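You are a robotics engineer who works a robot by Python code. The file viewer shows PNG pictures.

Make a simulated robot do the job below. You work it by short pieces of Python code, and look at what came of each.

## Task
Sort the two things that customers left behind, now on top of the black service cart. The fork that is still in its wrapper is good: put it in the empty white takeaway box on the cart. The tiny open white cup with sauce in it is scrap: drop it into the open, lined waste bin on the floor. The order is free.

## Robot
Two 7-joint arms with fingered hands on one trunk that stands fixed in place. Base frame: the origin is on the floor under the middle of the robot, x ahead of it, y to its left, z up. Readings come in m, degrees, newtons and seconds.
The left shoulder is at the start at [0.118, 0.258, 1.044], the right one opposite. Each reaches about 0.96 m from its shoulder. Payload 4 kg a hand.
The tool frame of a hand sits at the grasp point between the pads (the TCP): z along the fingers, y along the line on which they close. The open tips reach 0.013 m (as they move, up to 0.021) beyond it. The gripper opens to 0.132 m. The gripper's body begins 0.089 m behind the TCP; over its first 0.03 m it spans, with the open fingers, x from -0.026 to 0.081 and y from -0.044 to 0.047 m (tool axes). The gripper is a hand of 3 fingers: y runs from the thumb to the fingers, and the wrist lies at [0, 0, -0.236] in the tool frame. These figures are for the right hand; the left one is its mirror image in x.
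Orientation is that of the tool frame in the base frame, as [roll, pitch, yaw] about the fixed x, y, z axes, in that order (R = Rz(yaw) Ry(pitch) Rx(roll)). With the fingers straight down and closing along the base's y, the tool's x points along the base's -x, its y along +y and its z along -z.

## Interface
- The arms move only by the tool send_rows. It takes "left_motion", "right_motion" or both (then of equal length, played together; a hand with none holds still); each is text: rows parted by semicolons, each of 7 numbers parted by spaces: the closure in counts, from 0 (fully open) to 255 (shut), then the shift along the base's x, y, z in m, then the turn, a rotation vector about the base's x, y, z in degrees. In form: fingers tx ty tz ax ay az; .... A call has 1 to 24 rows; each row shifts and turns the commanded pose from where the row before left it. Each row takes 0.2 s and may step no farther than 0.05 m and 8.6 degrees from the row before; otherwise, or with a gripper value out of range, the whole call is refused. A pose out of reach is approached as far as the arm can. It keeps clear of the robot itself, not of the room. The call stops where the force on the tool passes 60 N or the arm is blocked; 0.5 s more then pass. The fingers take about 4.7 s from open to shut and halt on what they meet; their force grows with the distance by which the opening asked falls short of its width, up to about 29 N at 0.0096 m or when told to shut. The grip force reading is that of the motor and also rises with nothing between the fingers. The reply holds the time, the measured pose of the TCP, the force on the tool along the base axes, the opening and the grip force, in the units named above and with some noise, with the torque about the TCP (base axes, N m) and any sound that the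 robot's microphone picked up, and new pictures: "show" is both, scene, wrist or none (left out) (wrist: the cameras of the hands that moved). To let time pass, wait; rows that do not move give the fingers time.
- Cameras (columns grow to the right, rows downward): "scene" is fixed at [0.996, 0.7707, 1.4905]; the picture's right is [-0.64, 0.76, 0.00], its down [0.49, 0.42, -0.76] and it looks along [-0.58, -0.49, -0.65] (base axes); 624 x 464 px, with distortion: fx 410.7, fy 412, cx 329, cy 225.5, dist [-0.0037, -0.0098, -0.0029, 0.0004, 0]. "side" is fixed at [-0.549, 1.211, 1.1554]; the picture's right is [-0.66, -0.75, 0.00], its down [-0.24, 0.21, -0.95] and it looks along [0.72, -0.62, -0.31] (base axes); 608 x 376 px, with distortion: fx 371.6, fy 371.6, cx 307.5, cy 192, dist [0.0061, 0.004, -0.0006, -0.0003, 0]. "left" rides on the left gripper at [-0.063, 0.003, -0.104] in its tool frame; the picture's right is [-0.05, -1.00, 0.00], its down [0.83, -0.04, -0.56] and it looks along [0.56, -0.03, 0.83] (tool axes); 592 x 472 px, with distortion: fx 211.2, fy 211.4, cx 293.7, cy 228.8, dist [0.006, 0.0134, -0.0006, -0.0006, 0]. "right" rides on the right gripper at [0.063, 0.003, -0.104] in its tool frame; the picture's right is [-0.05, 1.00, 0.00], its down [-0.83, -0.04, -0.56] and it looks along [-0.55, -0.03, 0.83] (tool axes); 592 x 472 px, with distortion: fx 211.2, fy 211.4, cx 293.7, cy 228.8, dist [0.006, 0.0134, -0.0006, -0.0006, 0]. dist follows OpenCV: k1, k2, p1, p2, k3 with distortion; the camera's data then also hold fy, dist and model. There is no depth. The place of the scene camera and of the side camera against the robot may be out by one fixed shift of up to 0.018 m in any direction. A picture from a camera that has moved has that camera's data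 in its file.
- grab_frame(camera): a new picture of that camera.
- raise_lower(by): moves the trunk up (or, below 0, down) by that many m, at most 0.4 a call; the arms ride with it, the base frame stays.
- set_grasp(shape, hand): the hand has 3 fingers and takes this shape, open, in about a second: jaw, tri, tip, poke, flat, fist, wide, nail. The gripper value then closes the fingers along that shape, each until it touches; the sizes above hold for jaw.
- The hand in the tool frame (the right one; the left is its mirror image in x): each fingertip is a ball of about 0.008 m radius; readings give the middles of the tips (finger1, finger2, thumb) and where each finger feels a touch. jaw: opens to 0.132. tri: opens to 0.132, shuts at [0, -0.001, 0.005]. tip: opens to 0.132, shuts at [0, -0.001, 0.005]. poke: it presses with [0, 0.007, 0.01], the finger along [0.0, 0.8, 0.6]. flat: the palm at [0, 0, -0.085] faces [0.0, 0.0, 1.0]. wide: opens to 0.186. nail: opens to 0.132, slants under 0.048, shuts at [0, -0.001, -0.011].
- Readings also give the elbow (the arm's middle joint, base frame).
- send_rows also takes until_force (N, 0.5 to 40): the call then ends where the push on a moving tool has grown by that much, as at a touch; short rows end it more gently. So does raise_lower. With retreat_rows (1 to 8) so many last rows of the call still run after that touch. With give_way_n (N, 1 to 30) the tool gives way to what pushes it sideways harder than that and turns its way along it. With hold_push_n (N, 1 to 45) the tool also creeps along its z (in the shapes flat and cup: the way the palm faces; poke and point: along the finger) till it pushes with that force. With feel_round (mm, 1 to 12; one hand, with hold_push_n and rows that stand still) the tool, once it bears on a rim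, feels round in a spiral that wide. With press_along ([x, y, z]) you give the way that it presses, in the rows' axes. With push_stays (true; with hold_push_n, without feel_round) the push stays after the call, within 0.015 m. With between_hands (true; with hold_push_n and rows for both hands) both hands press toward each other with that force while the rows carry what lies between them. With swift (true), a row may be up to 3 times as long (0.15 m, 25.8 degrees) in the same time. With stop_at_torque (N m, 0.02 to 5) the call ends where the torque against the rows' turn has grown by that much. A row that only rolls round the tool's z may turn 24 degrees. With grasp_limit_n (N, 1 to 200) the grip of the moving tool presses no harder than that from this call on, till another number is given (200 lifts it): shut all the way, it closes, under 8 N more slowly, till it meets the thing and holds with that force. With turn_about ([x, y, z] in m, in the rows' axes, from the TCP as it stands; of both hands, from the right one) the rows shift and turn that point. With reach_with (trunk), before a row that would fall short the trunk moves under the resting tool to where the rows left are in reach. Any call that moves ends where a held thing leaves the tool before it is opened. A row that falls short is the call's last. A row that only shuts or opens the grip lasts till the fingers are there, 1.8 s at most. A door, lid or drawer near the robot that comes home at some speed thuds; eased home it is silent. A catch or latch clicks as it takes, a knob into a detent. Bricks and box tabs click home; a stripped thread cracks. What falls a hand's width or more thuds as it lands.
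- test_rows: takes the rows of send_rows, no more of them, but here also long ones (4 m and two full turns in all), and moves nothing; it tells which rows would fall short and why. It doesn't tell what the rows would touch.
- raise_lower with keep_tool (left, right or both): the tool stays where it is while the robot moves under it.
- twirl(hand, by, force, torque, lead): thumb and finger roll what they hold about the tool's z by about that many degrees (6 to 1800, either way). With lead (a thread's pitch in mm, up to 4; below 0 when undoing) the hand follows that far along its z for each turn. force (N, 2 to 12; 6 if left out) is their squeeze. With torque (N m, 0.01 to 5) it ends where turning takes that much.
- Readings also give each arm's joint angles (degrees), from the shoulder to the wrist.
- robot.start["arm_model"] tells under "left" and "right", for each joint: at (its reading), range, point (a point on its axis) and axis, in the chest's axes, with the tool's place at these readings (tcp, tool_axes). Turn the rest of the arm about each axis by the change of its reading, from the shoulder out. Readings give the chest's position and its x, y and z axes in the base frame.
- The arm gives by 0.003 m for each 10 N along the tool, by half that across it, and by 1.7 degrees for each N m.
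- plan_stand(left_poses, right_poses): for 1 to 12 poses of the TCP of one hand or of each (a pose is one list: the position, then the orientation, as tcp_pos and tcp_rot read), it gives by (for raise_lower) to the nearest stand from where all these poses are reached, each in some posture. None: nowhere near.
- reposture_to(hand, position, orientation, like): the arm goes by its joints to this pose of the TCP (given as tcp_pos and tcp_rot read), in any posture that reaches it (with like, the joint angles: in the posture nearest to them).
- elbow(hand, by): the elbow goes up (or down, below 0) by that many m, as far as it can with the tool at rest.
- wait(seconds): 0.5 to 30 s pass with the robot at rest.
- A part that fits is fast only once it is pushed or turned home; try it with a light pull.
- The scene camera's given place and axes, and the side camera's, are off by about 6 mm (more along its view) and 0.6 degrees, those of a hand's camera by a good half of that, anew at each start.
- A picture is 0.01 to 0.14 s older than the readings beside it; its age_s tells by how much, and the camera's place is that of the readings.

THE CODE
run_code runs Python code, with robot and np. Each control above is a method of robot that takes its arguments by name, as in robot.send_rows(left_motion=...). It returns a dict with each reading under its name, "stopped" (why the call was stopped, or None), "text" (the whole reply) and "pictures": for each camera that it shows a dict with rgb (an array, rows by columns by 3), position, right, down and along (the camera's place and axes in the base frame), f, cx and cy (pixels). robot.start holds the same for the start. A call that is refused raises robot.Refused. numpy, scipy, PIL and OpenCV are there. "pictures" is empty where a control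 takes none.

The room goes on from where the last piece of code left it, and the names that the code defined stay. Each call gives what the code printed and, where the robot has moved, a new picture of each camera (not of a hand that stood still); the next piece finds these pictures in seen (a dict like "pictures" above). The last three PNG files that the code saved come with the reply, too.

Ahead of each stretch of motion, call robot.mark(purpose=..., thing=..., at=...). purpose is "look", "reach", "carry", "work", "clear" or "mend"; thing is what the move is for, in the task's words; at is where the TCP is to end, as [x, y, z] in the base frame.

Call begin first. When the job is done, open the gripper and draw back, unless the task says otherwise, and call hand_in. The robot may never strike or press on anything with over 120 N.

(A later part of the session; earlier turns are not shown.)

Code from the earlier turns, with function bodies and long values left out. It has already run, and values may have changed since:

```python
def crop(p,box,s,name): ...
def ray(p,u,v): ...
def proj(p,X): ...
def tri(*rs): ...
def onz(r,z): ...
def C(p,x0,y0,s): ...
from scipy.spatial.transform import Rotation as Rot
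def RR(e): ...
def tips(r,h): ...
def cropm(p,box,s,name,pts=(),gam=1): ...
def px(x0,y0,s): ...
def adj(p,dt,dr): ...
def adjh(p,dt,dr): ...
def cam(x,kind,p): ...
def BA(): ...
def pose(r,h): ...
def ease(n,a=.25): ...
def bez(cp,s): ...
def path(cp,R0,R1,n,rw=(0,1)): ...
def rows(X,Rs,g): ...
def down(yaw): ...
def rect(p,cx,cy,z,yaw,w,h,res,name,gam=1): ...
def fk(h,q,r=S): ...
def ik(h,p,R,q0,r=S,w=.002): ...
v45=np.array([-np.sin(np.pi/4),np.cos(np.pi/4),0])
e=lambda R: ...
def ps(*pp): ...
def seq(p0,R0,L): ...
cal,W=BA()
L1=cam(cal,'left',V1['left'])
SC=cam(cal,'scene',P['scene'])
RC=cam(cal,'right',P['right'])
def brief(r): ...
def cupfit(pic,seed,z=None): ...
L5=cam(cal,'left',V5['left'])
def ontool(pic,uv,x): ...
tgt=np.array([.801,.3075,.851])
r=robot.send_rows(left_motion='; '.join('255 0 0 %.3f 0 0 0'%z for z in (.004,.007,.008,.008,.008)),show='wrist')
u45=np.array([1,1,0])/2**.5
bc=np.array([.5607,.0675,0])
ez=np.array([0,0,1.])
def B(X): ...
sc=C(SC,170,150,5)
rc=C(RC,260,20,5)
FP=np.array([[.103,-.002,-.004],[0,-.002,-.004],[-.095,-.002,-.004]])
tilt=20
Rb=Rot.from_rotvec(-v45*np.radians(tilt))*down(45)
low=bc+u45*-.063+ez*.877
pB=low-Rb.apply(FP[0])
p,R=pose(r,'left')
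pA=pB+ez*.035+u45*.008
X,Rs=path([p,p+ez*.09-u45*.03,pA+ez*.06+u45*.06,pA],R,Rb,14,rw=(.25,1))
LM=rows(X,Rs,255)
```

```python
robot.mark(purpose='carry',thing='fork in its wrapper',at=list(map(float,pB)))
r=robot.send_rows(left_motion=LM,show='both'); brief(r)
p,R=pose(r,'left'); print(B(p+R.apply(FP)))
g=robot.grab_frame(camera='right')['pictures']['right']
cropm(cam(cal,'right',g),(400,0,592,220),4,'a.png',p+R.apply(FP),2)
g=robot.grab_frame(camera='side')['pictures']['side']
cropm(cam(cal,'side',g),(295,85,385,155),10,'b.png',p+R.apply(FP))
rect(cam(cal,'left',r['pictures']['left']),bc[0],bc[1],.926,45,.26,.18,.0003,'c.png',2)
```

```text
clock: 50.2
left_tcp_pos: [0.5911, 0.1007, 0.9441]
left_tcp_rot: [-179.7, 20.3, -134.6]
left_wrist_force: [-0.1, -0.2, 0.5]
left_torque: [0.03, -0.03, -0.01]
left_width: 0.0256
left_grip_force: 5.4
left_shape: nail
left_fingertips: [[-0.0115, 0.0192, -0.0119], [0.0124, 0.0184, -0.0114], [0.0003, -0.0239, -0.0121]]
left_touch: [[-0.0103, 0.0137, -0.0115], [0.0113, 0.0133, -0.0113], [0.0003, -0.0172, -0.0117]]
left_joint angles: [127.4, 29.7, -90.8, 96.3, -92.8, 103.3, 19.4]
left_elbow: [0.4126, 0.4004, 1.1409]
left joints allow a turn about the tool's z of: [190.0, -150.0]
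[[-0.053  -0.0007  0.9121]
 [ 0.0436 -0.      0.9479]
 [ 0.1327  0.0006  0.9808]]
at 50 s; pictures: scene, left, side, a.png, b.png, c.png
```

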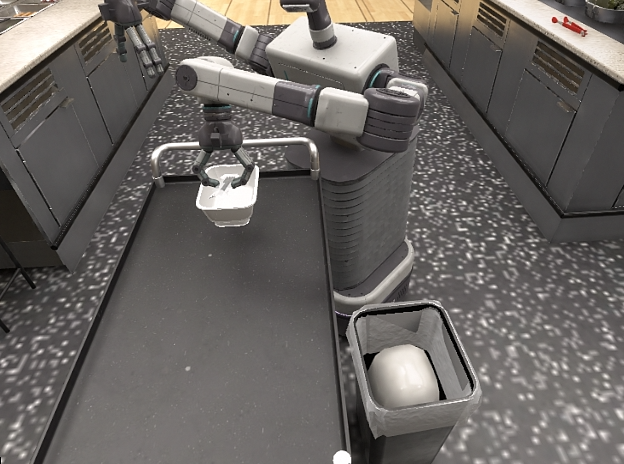

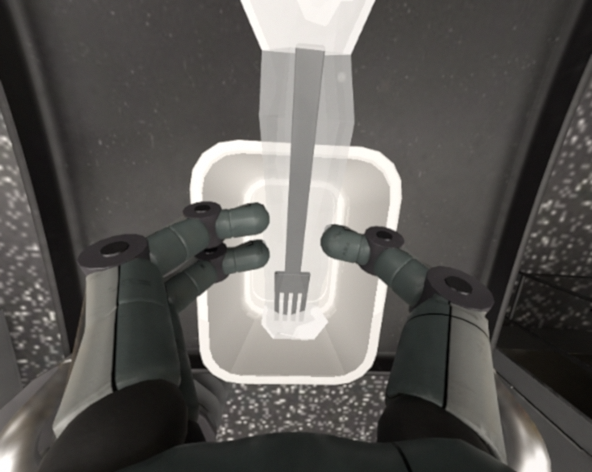

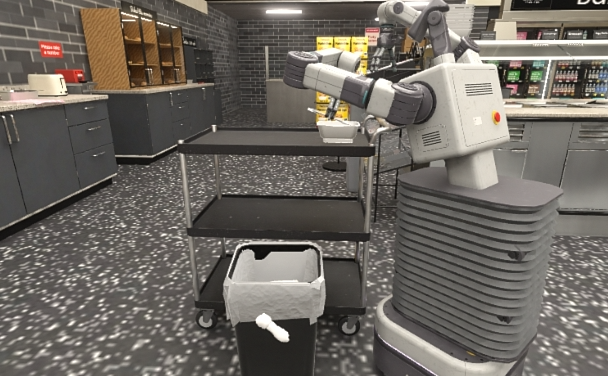

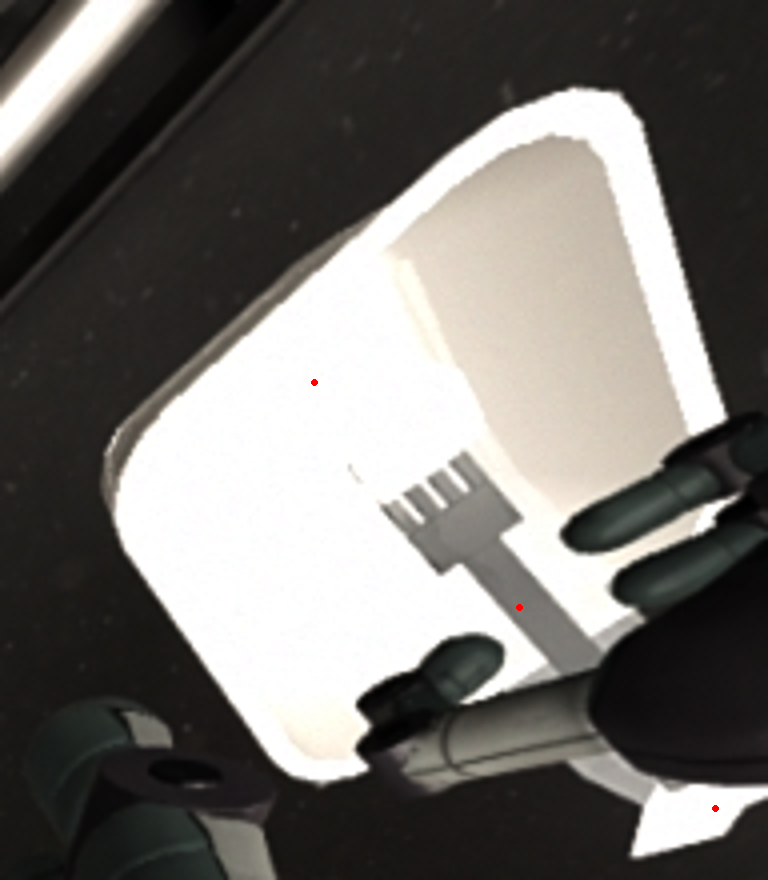

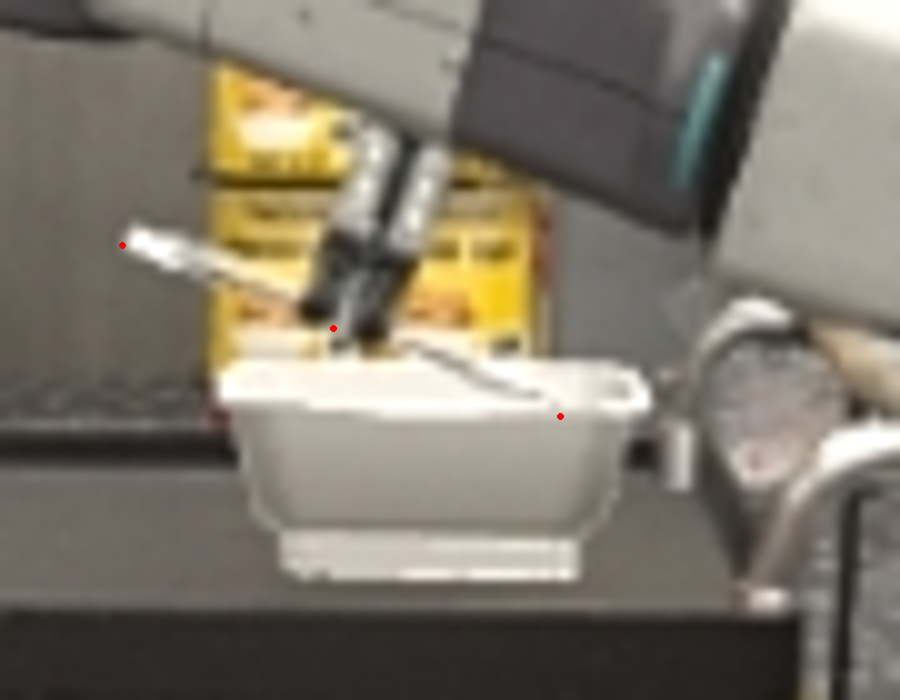

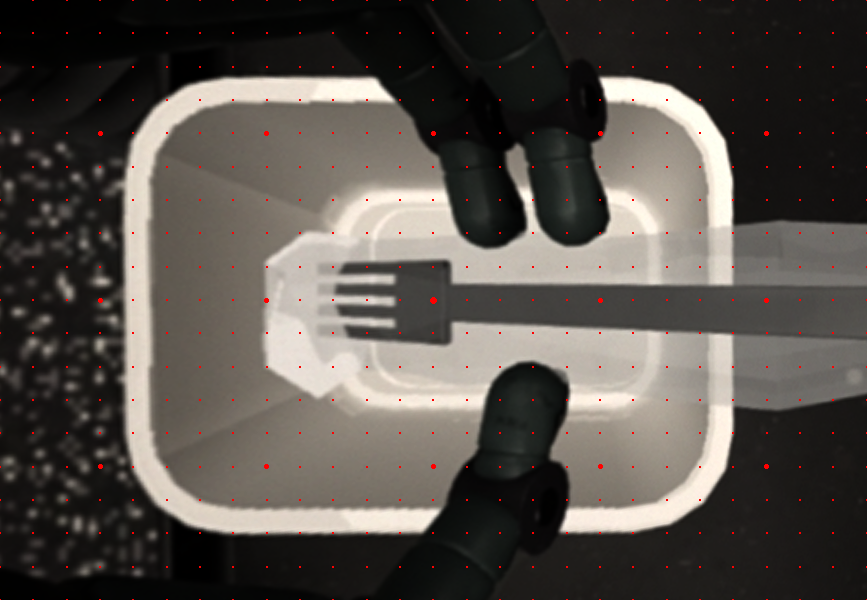

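```python
tilt=24.5; Rb=Rot.from_rotvec(-v45*np.radians(tilt))*down(45.2)
low=bc+u45*-.0585+ez*.864-v45*.001; pB=low-Rb.apply(FP[0]); print(pB)
p,R=pose(r,'left')
LM=rows(*path([p,pB+ez*.015,pB],R,Rb,8),255)
t=robot.test_rows(left_motion=LM+'; 160 0 0 0.13 0 0 0')['text']; print(t)
if t.startswith('every'):
    robot.mark(purpose='carry',thing='fork in its wrapper',at=list(map(float,pB)))
    r=robot.send_rows(left_motion=LM,until_force=2.5,show='wrist'); brief(r)
    p,R=pose(r,'left'); print(B(p+R.apply(FP)))
    g=robot.grab_frame(camera='side')['pictures']['side']
    cropm(cam(cal,'side',g),(295,85,385,155),10,'b.png',p+R.apply(FP))
    g=robot.grab_frame(camera='scene')['pictures']['scene']
    cropm(g,(175,140,285,240),8,'a.png')
    rect(cam(cal,'left',r['pictures']['left']),bc[0],bc[1],.926,45,.26,.18,.0003,'c.png',1.5)
```

```text
[0.5858 0.0945 0.9031]
every row is in reach
left fingertips at the last pose, as now bent (base frame): [[0.575, 0.112, 1.047], [0.559, 0.096, 1.037], [0.598, 0.072, 1.043]]
clock: 52.6
left_tcp_pos: [0.5866, 0.0927, 0.9034]
left_tcp_rot: [-179.7, 24.2, -135.1]
left_wrist_force: [0.3, 0.0, 0.1]
left_torque: [0.02, 0.0, 0.01]
left_width: 0.0256
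left_grip_force: 4.5
left_shape: nail
left_fingertips: [[-0.0115, 0.0192, -0.0119], [0.0124, 0.0184, -0.0114], [0.0003, -0.0239, -0.0121]]
left_touch: [[-0.011, 0.0127, -0.0109], [0.0122, 0.0133, -0.0111], [-0.0002, -0.0179, -0.012]]
left_joint angles: [125.3, 27.9, -93.7, 99.8, -97.6, 101.6, 24.0]
left_elbow: [0.4202, 0.391, 1.1289]
left joints allow a turn about the tool's z of: [190.0, -150.0]
[[-0.0595 -0.0023  0.8648]
 [ 0.0345 -0.0025  0.9071]
 [ 0.1211 -0.0026  0.946 ]]
at 53 s; pictures: scene, left, side, b.png, a.png, c.png
```

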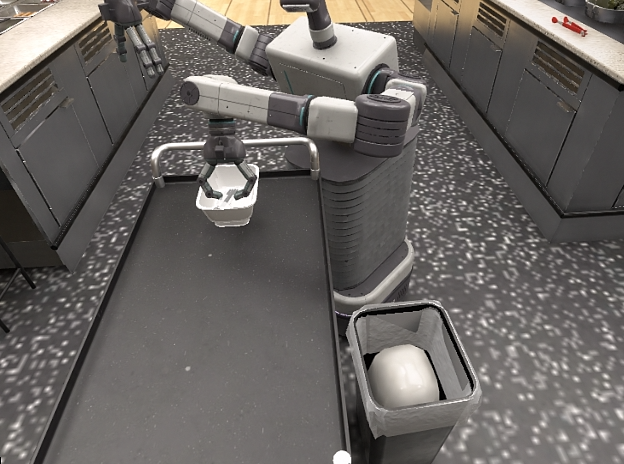

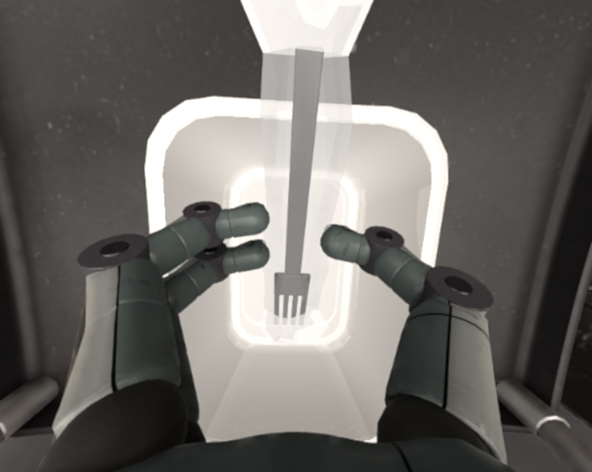

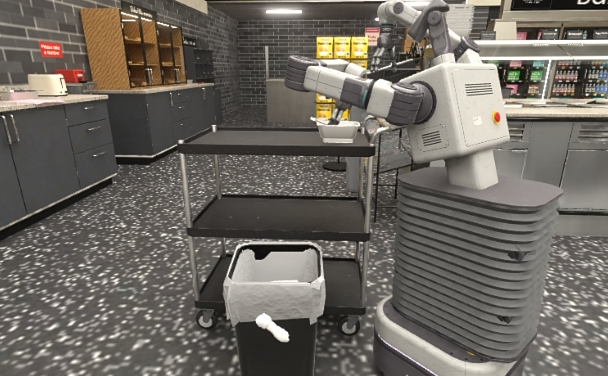

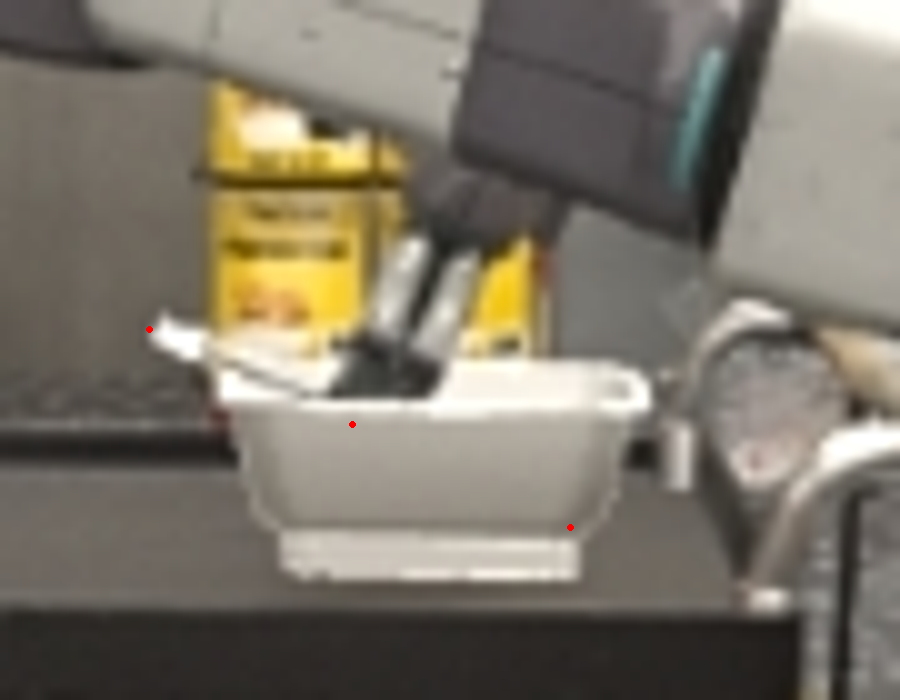

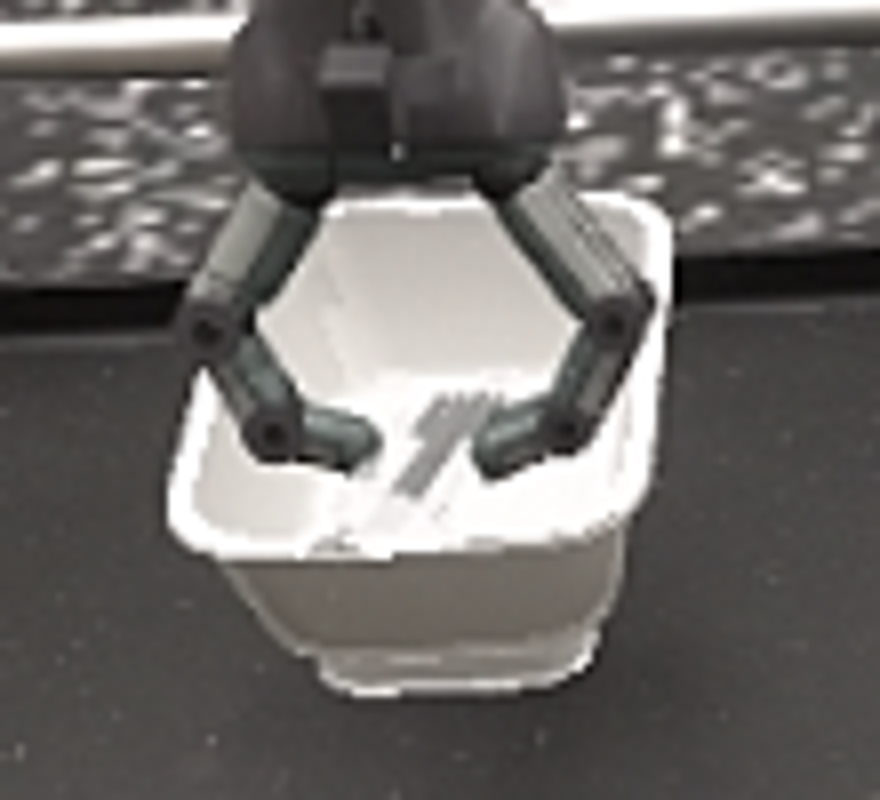

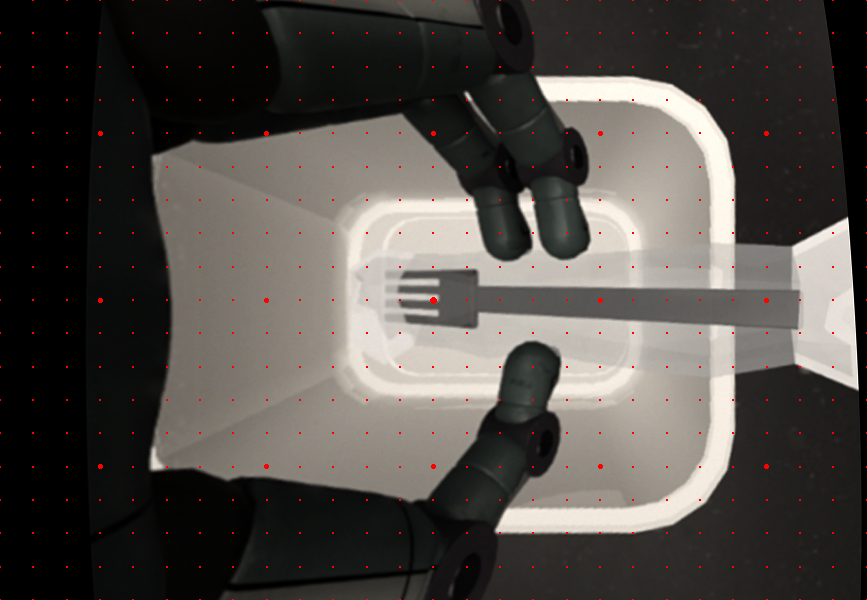

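```python
p,R=pose(r,'left'); pe=p+np.array([-.025,.0,.15])
robot.mark(purpose='clear',thing='fork in its wrapper',at=list(map(float,pe)))
r=robot.send_rows(left_motion='175 0 0 0 0 0 0',show='wrist'); brief(r)
rect(cam(cal,'left',r['pictures']['left']),bc[0],bc[1],.926,45,.26,.18,.0003,'c.png',1.5)
```

```text
clock: 54.5
left_tcp_pos: [0.5847, 0.0917, 0.9047]
left_tcp_rot: [-179.8, 24.2, -135.0]
left_wrist_force: [0.7, 0.1, 3.1]
left_mean force: [0.13, 0.01, 1.4]
left_torque: [-0.03, 0.06, 0.04]
left_width: 0.0391
left_grip_force: 0.1
left_shape: nail
left_fingertips: [[-0.0123, 0.029, -0.011], [0.0117, 0.0265, -0.0119], [0.0, -0.0273, -0.0121]]
left_touch: [-, [0.0127, 0.0604, -0.0292], [0.0019, -0.06, -0.0228]]
left_joint angles: [125.3, 27.9, -93.6, 99.8, -97.5, 101.6, 24.0]
left_elbow: [0.4202, 0.391, 1.1289]
left joints allow a turn about the tool's z of: [190.0, -150.0]
at 55 s; pictures: scene, left, side, c.png
```

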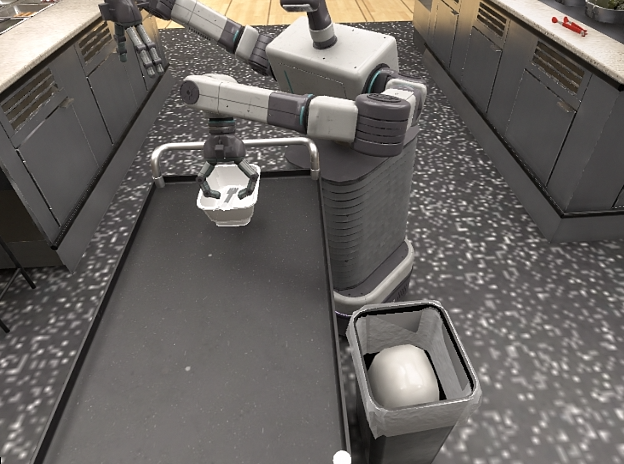

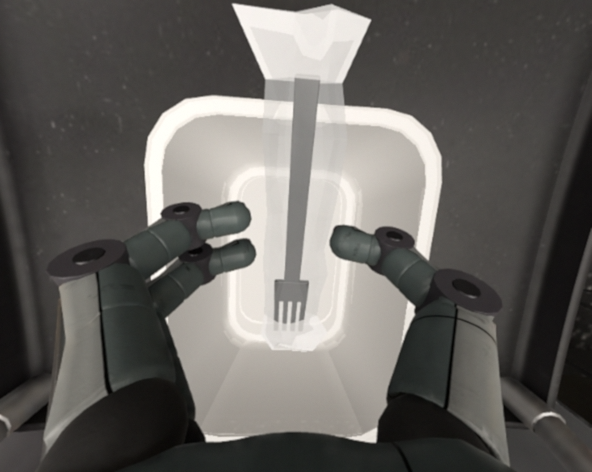

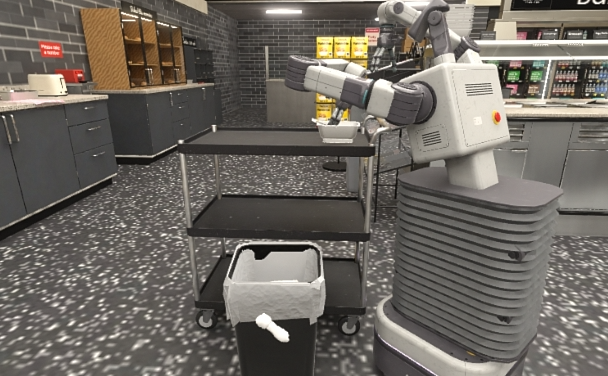

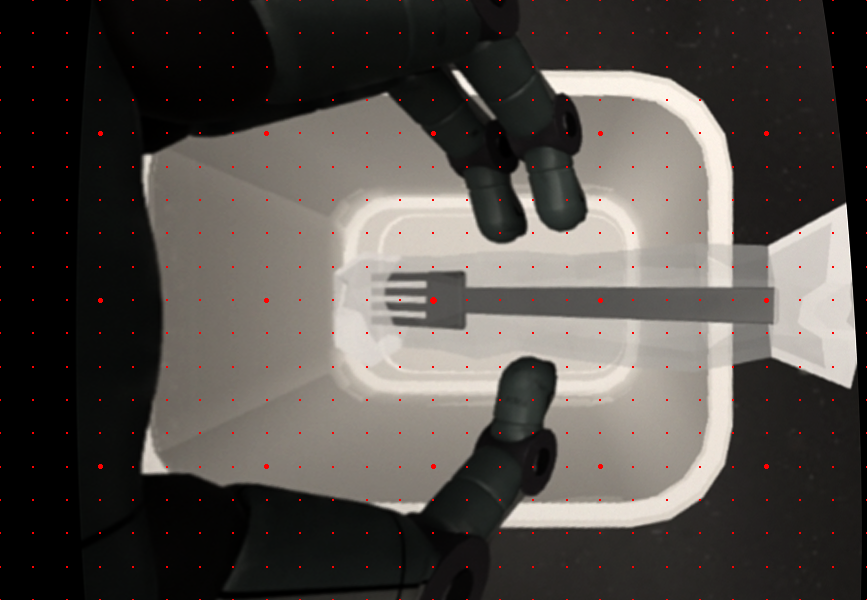

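```python
p,R=pose(r,'left'); pe=p+np.array([0,.015,.17])
robot.mark(purpose='clear',thing='fork in its wrapper',at=list(map(float,pe)))
dz=[.0005,.0015,.004,.009,.015,.022,.027,.028,.026,.02,.012,.005]
zz=np.r_[0,np.cumsum(dz)]; k=np.clip((zz-.05)/.12,0,1)
X=p+np.c_[0*zz,.015*k,zz]; rv=(down(45)*R.inv()).as_rotvec(); Rs=[Rot.from_rotvec(rv*q*0)*R for q in k]
LM=rows(X,Rs,[188]*6+[0]*6)
t=robot.test_rows(left_motion=LM)['text']; print(t)
if t.startswith('every'):
    r=robot.send_rows(left_motion=LM,show='both'); brief(r)
    cropm(robot.grab_frame(camera='scene')['pictures']['scene'],(175,140,285,240),8,'a.png',[],1.8)
    cropm(robot.grab_frame(camera='side')['pictures']['side'],(295,85,385,155),10,'b.png')
    rect(cam(cal,'left',robot.grab_frame(camera='left')['pictures']['left']),bc[0],bc[1],.926,45,.28,.18,.0003,'c.png',2.5)
```

```text
every row is in reach
left fingertips at the last pose, as now bent (base frame): [[0.568, 0.133, 1.087], [0.554, 0.116, 1.077], [0.601, 0.084, 1.083]]
clock: 57.3
left_tcp_pos: [0.5855, 0.0931, 0.9089]
left_tcp_rot: [-179.7, 24.2, -135.1]
left_wrist_force: [-1.0, 0.8, 0.1]
left_torque: [-0.01, -0.01, 0.01]
left_width: 0.0337
left_grip_force: 0.0
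left_shape: nail
left_fingertips: [[-0.0123, 0.0254, -0.0115], [0.0123, 0.0248, -0.0111], [0.0, -0.0246, -0.012]]
left_joint angles: [125.7, 27.9, -93.3, 99.7, -97.3, 102.0, 23.8]
left_elbow: [0.4205, 0.3883, 1.1313]
left joints allow a turn about the tool's z of: [190.0, -150.0]
stopped in row 4 (left hand): the held thing left the tool; the commanded pose is now the measured one
at 57 s; pictures: scene, left, side, a.png, b.png, c.png
```

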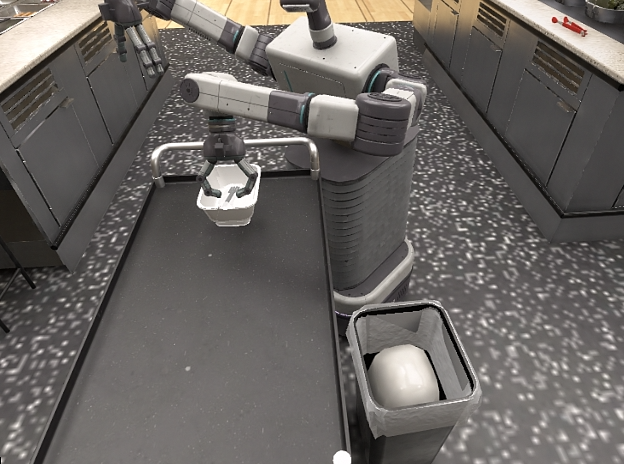

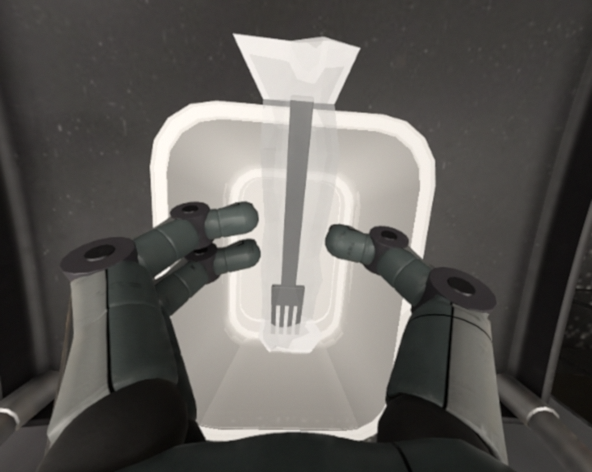

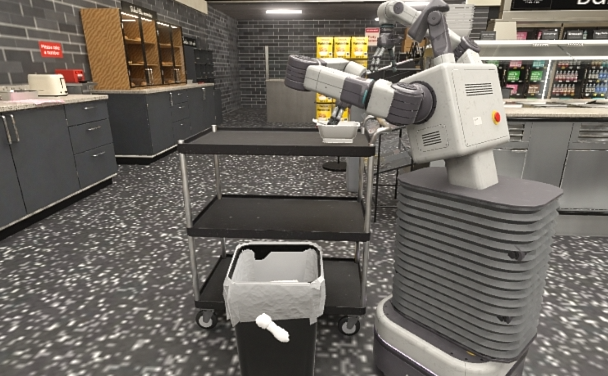

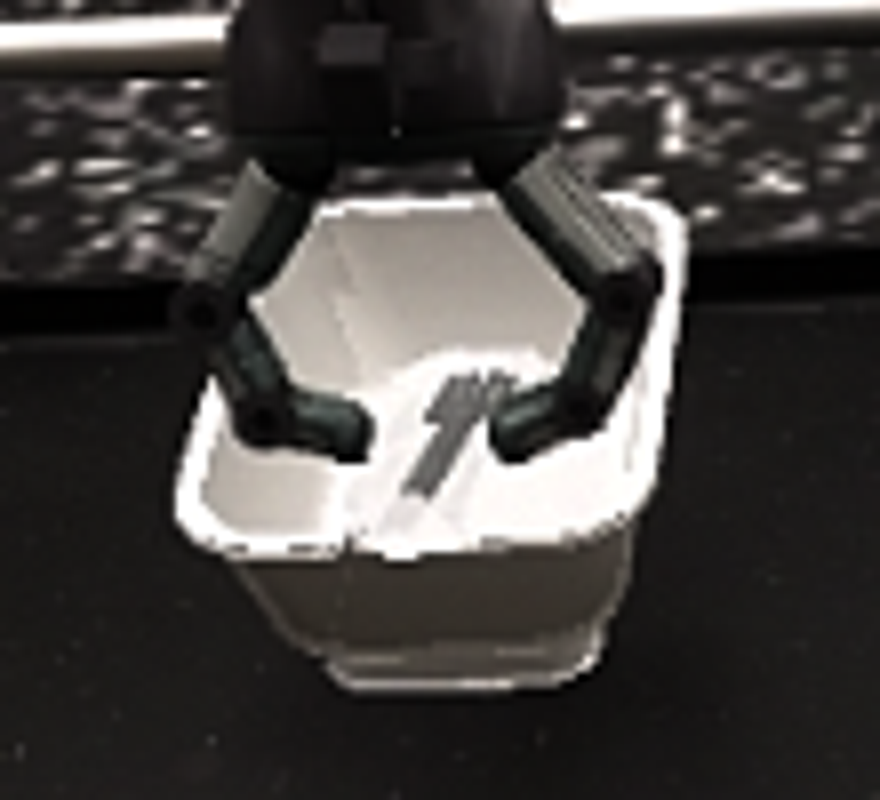

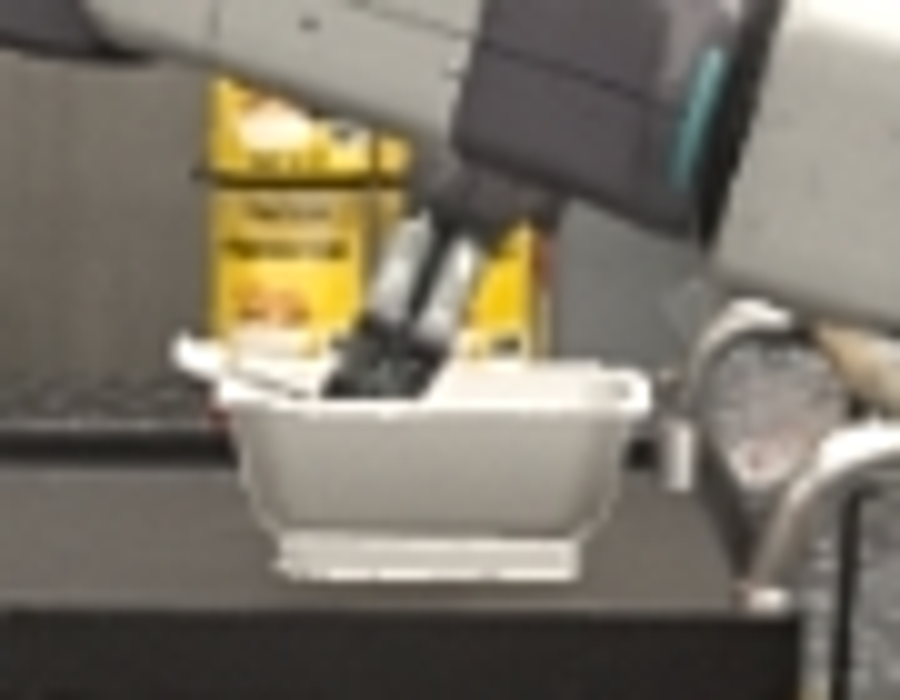

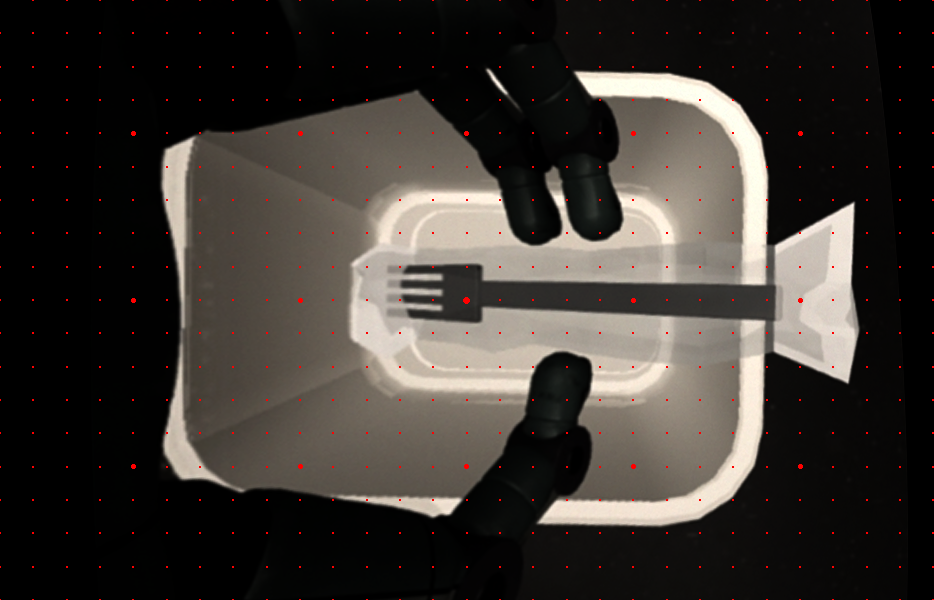

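```python
p,R=pose(r,'left'); pe=p+np.array([0,.015,.168])
robot.mark(purpose='clear',thing='fork in its wrapper',at=list(map(float,pe)))
dz=[.004,.009,.015,.02,.022,.022,.021,.019,.015,.011,.007,.003]
zz=np.r_[0,np.cumsum(dz)]; k=np.clip((zz-.05)/.12,0,1)
X=p+np.c_[0*zz,.015*k,zz]
r=robot.send_rows(left_motion=rows(X,[R]*len(X),[188]*3+[0]*9)); brief(r)
cropm(robot.grab_frame(camera='scene')['pictures']['scene'],(175,140,285,240),8,'a.png',[],1.8)
cropm(robot.grab_frame(camera='side')['pictures']['side'],(295,85,385,155),10,'b.png')
rect(cam(cal,'left',robot.grab_frame(camera='left')['pictures']['left']),bc[0],bc[1],.926,45,.28,.18,.0003,'c.png',2.5)
```

```text
clock: 60.6
left_tcp_pos: [0.5851, 0.1087, 1.0783]
left_tcp_rot: [-179.7, 24.2, -135.1]
left_wrist_force: [-0.7, -0.3, 0.1]
left_torque: [0.0, 0.0, 0.04]
left_width: 0.1321
left_grip_force: 0.1
left_shape: nail
left_fingertips: [[-0.0119, 0.0739, 0.0046], [0.0128, 0.0738, 0.0057], [0.0002, -0.0751, 0.0037]]
left_joint angles: [145.8, 26.9, -95.9, 88.8, -81.8, 107.5, 12.2]
left_elbow: [0.3733, 0.3863, 1.2297]
left joints allow a turn about the tool's z of: [180.0, -160.0]
at 61 s; pictures: scene, left, side, a.png, b.png, c.png
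```

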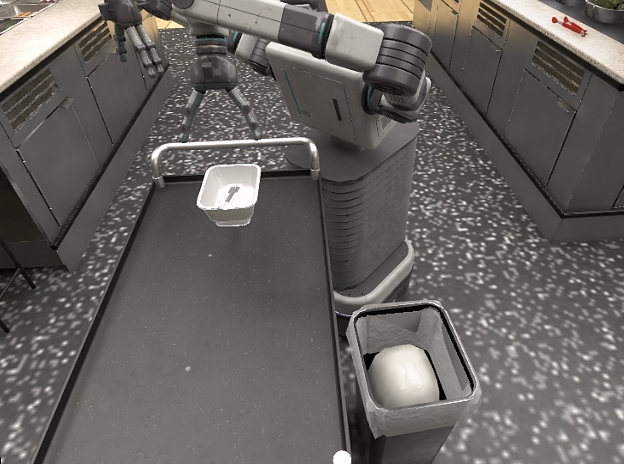

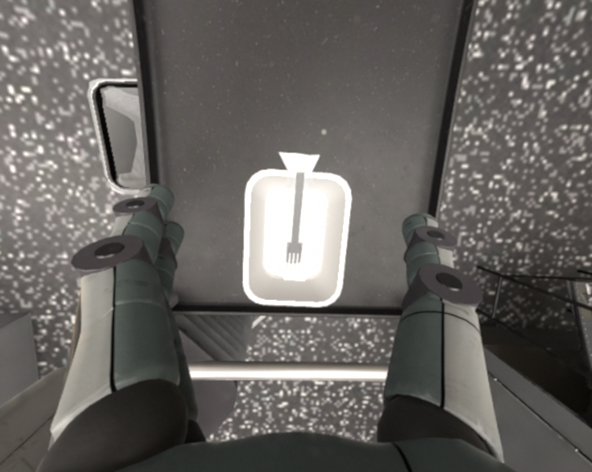

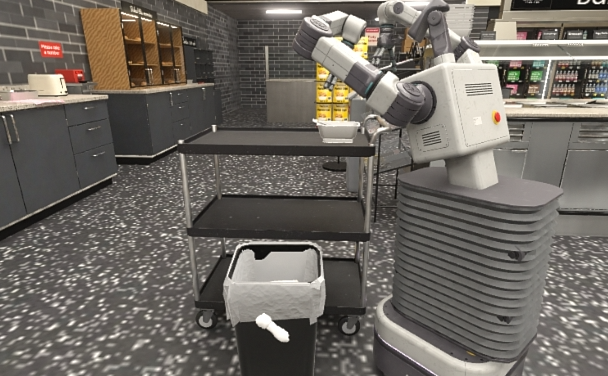

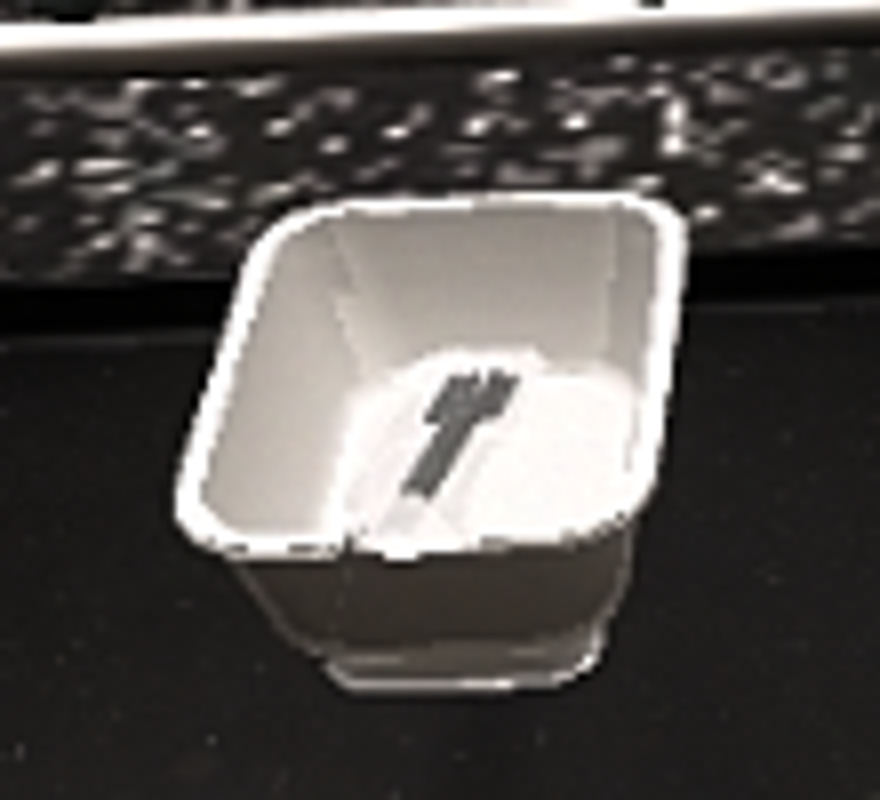

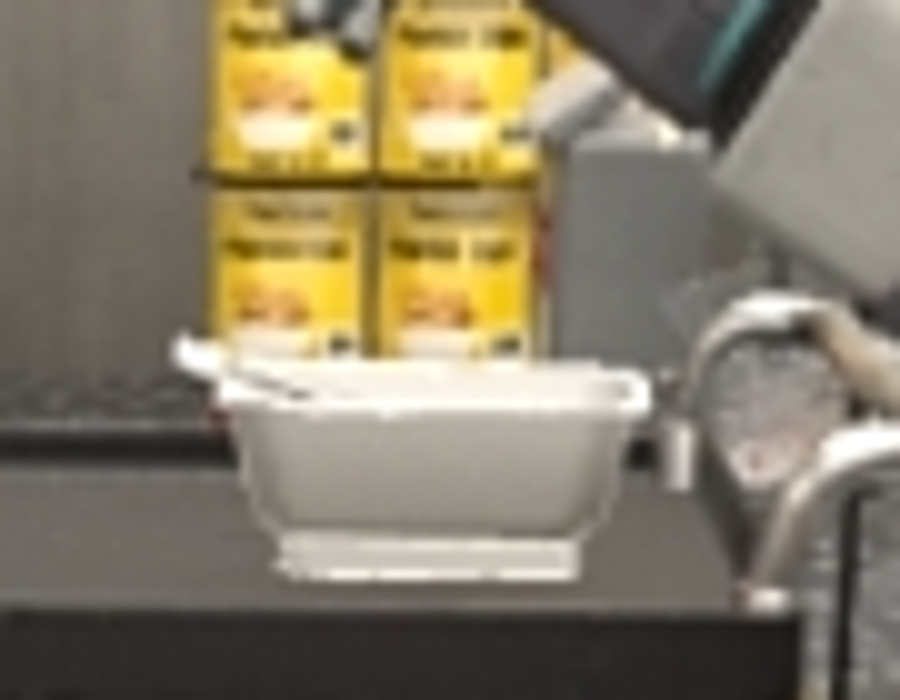

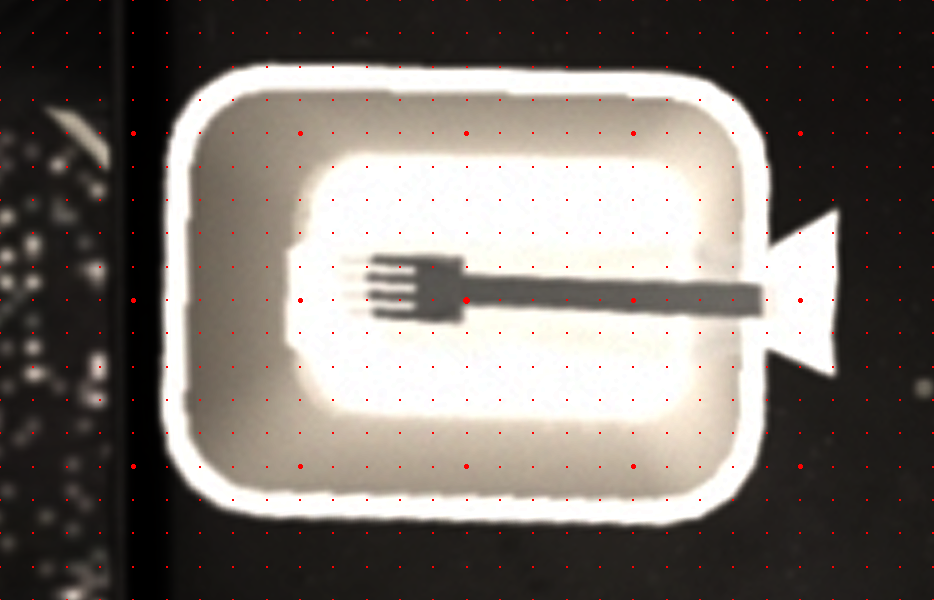

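Request:
hand_in()

```text
Handed in.
```

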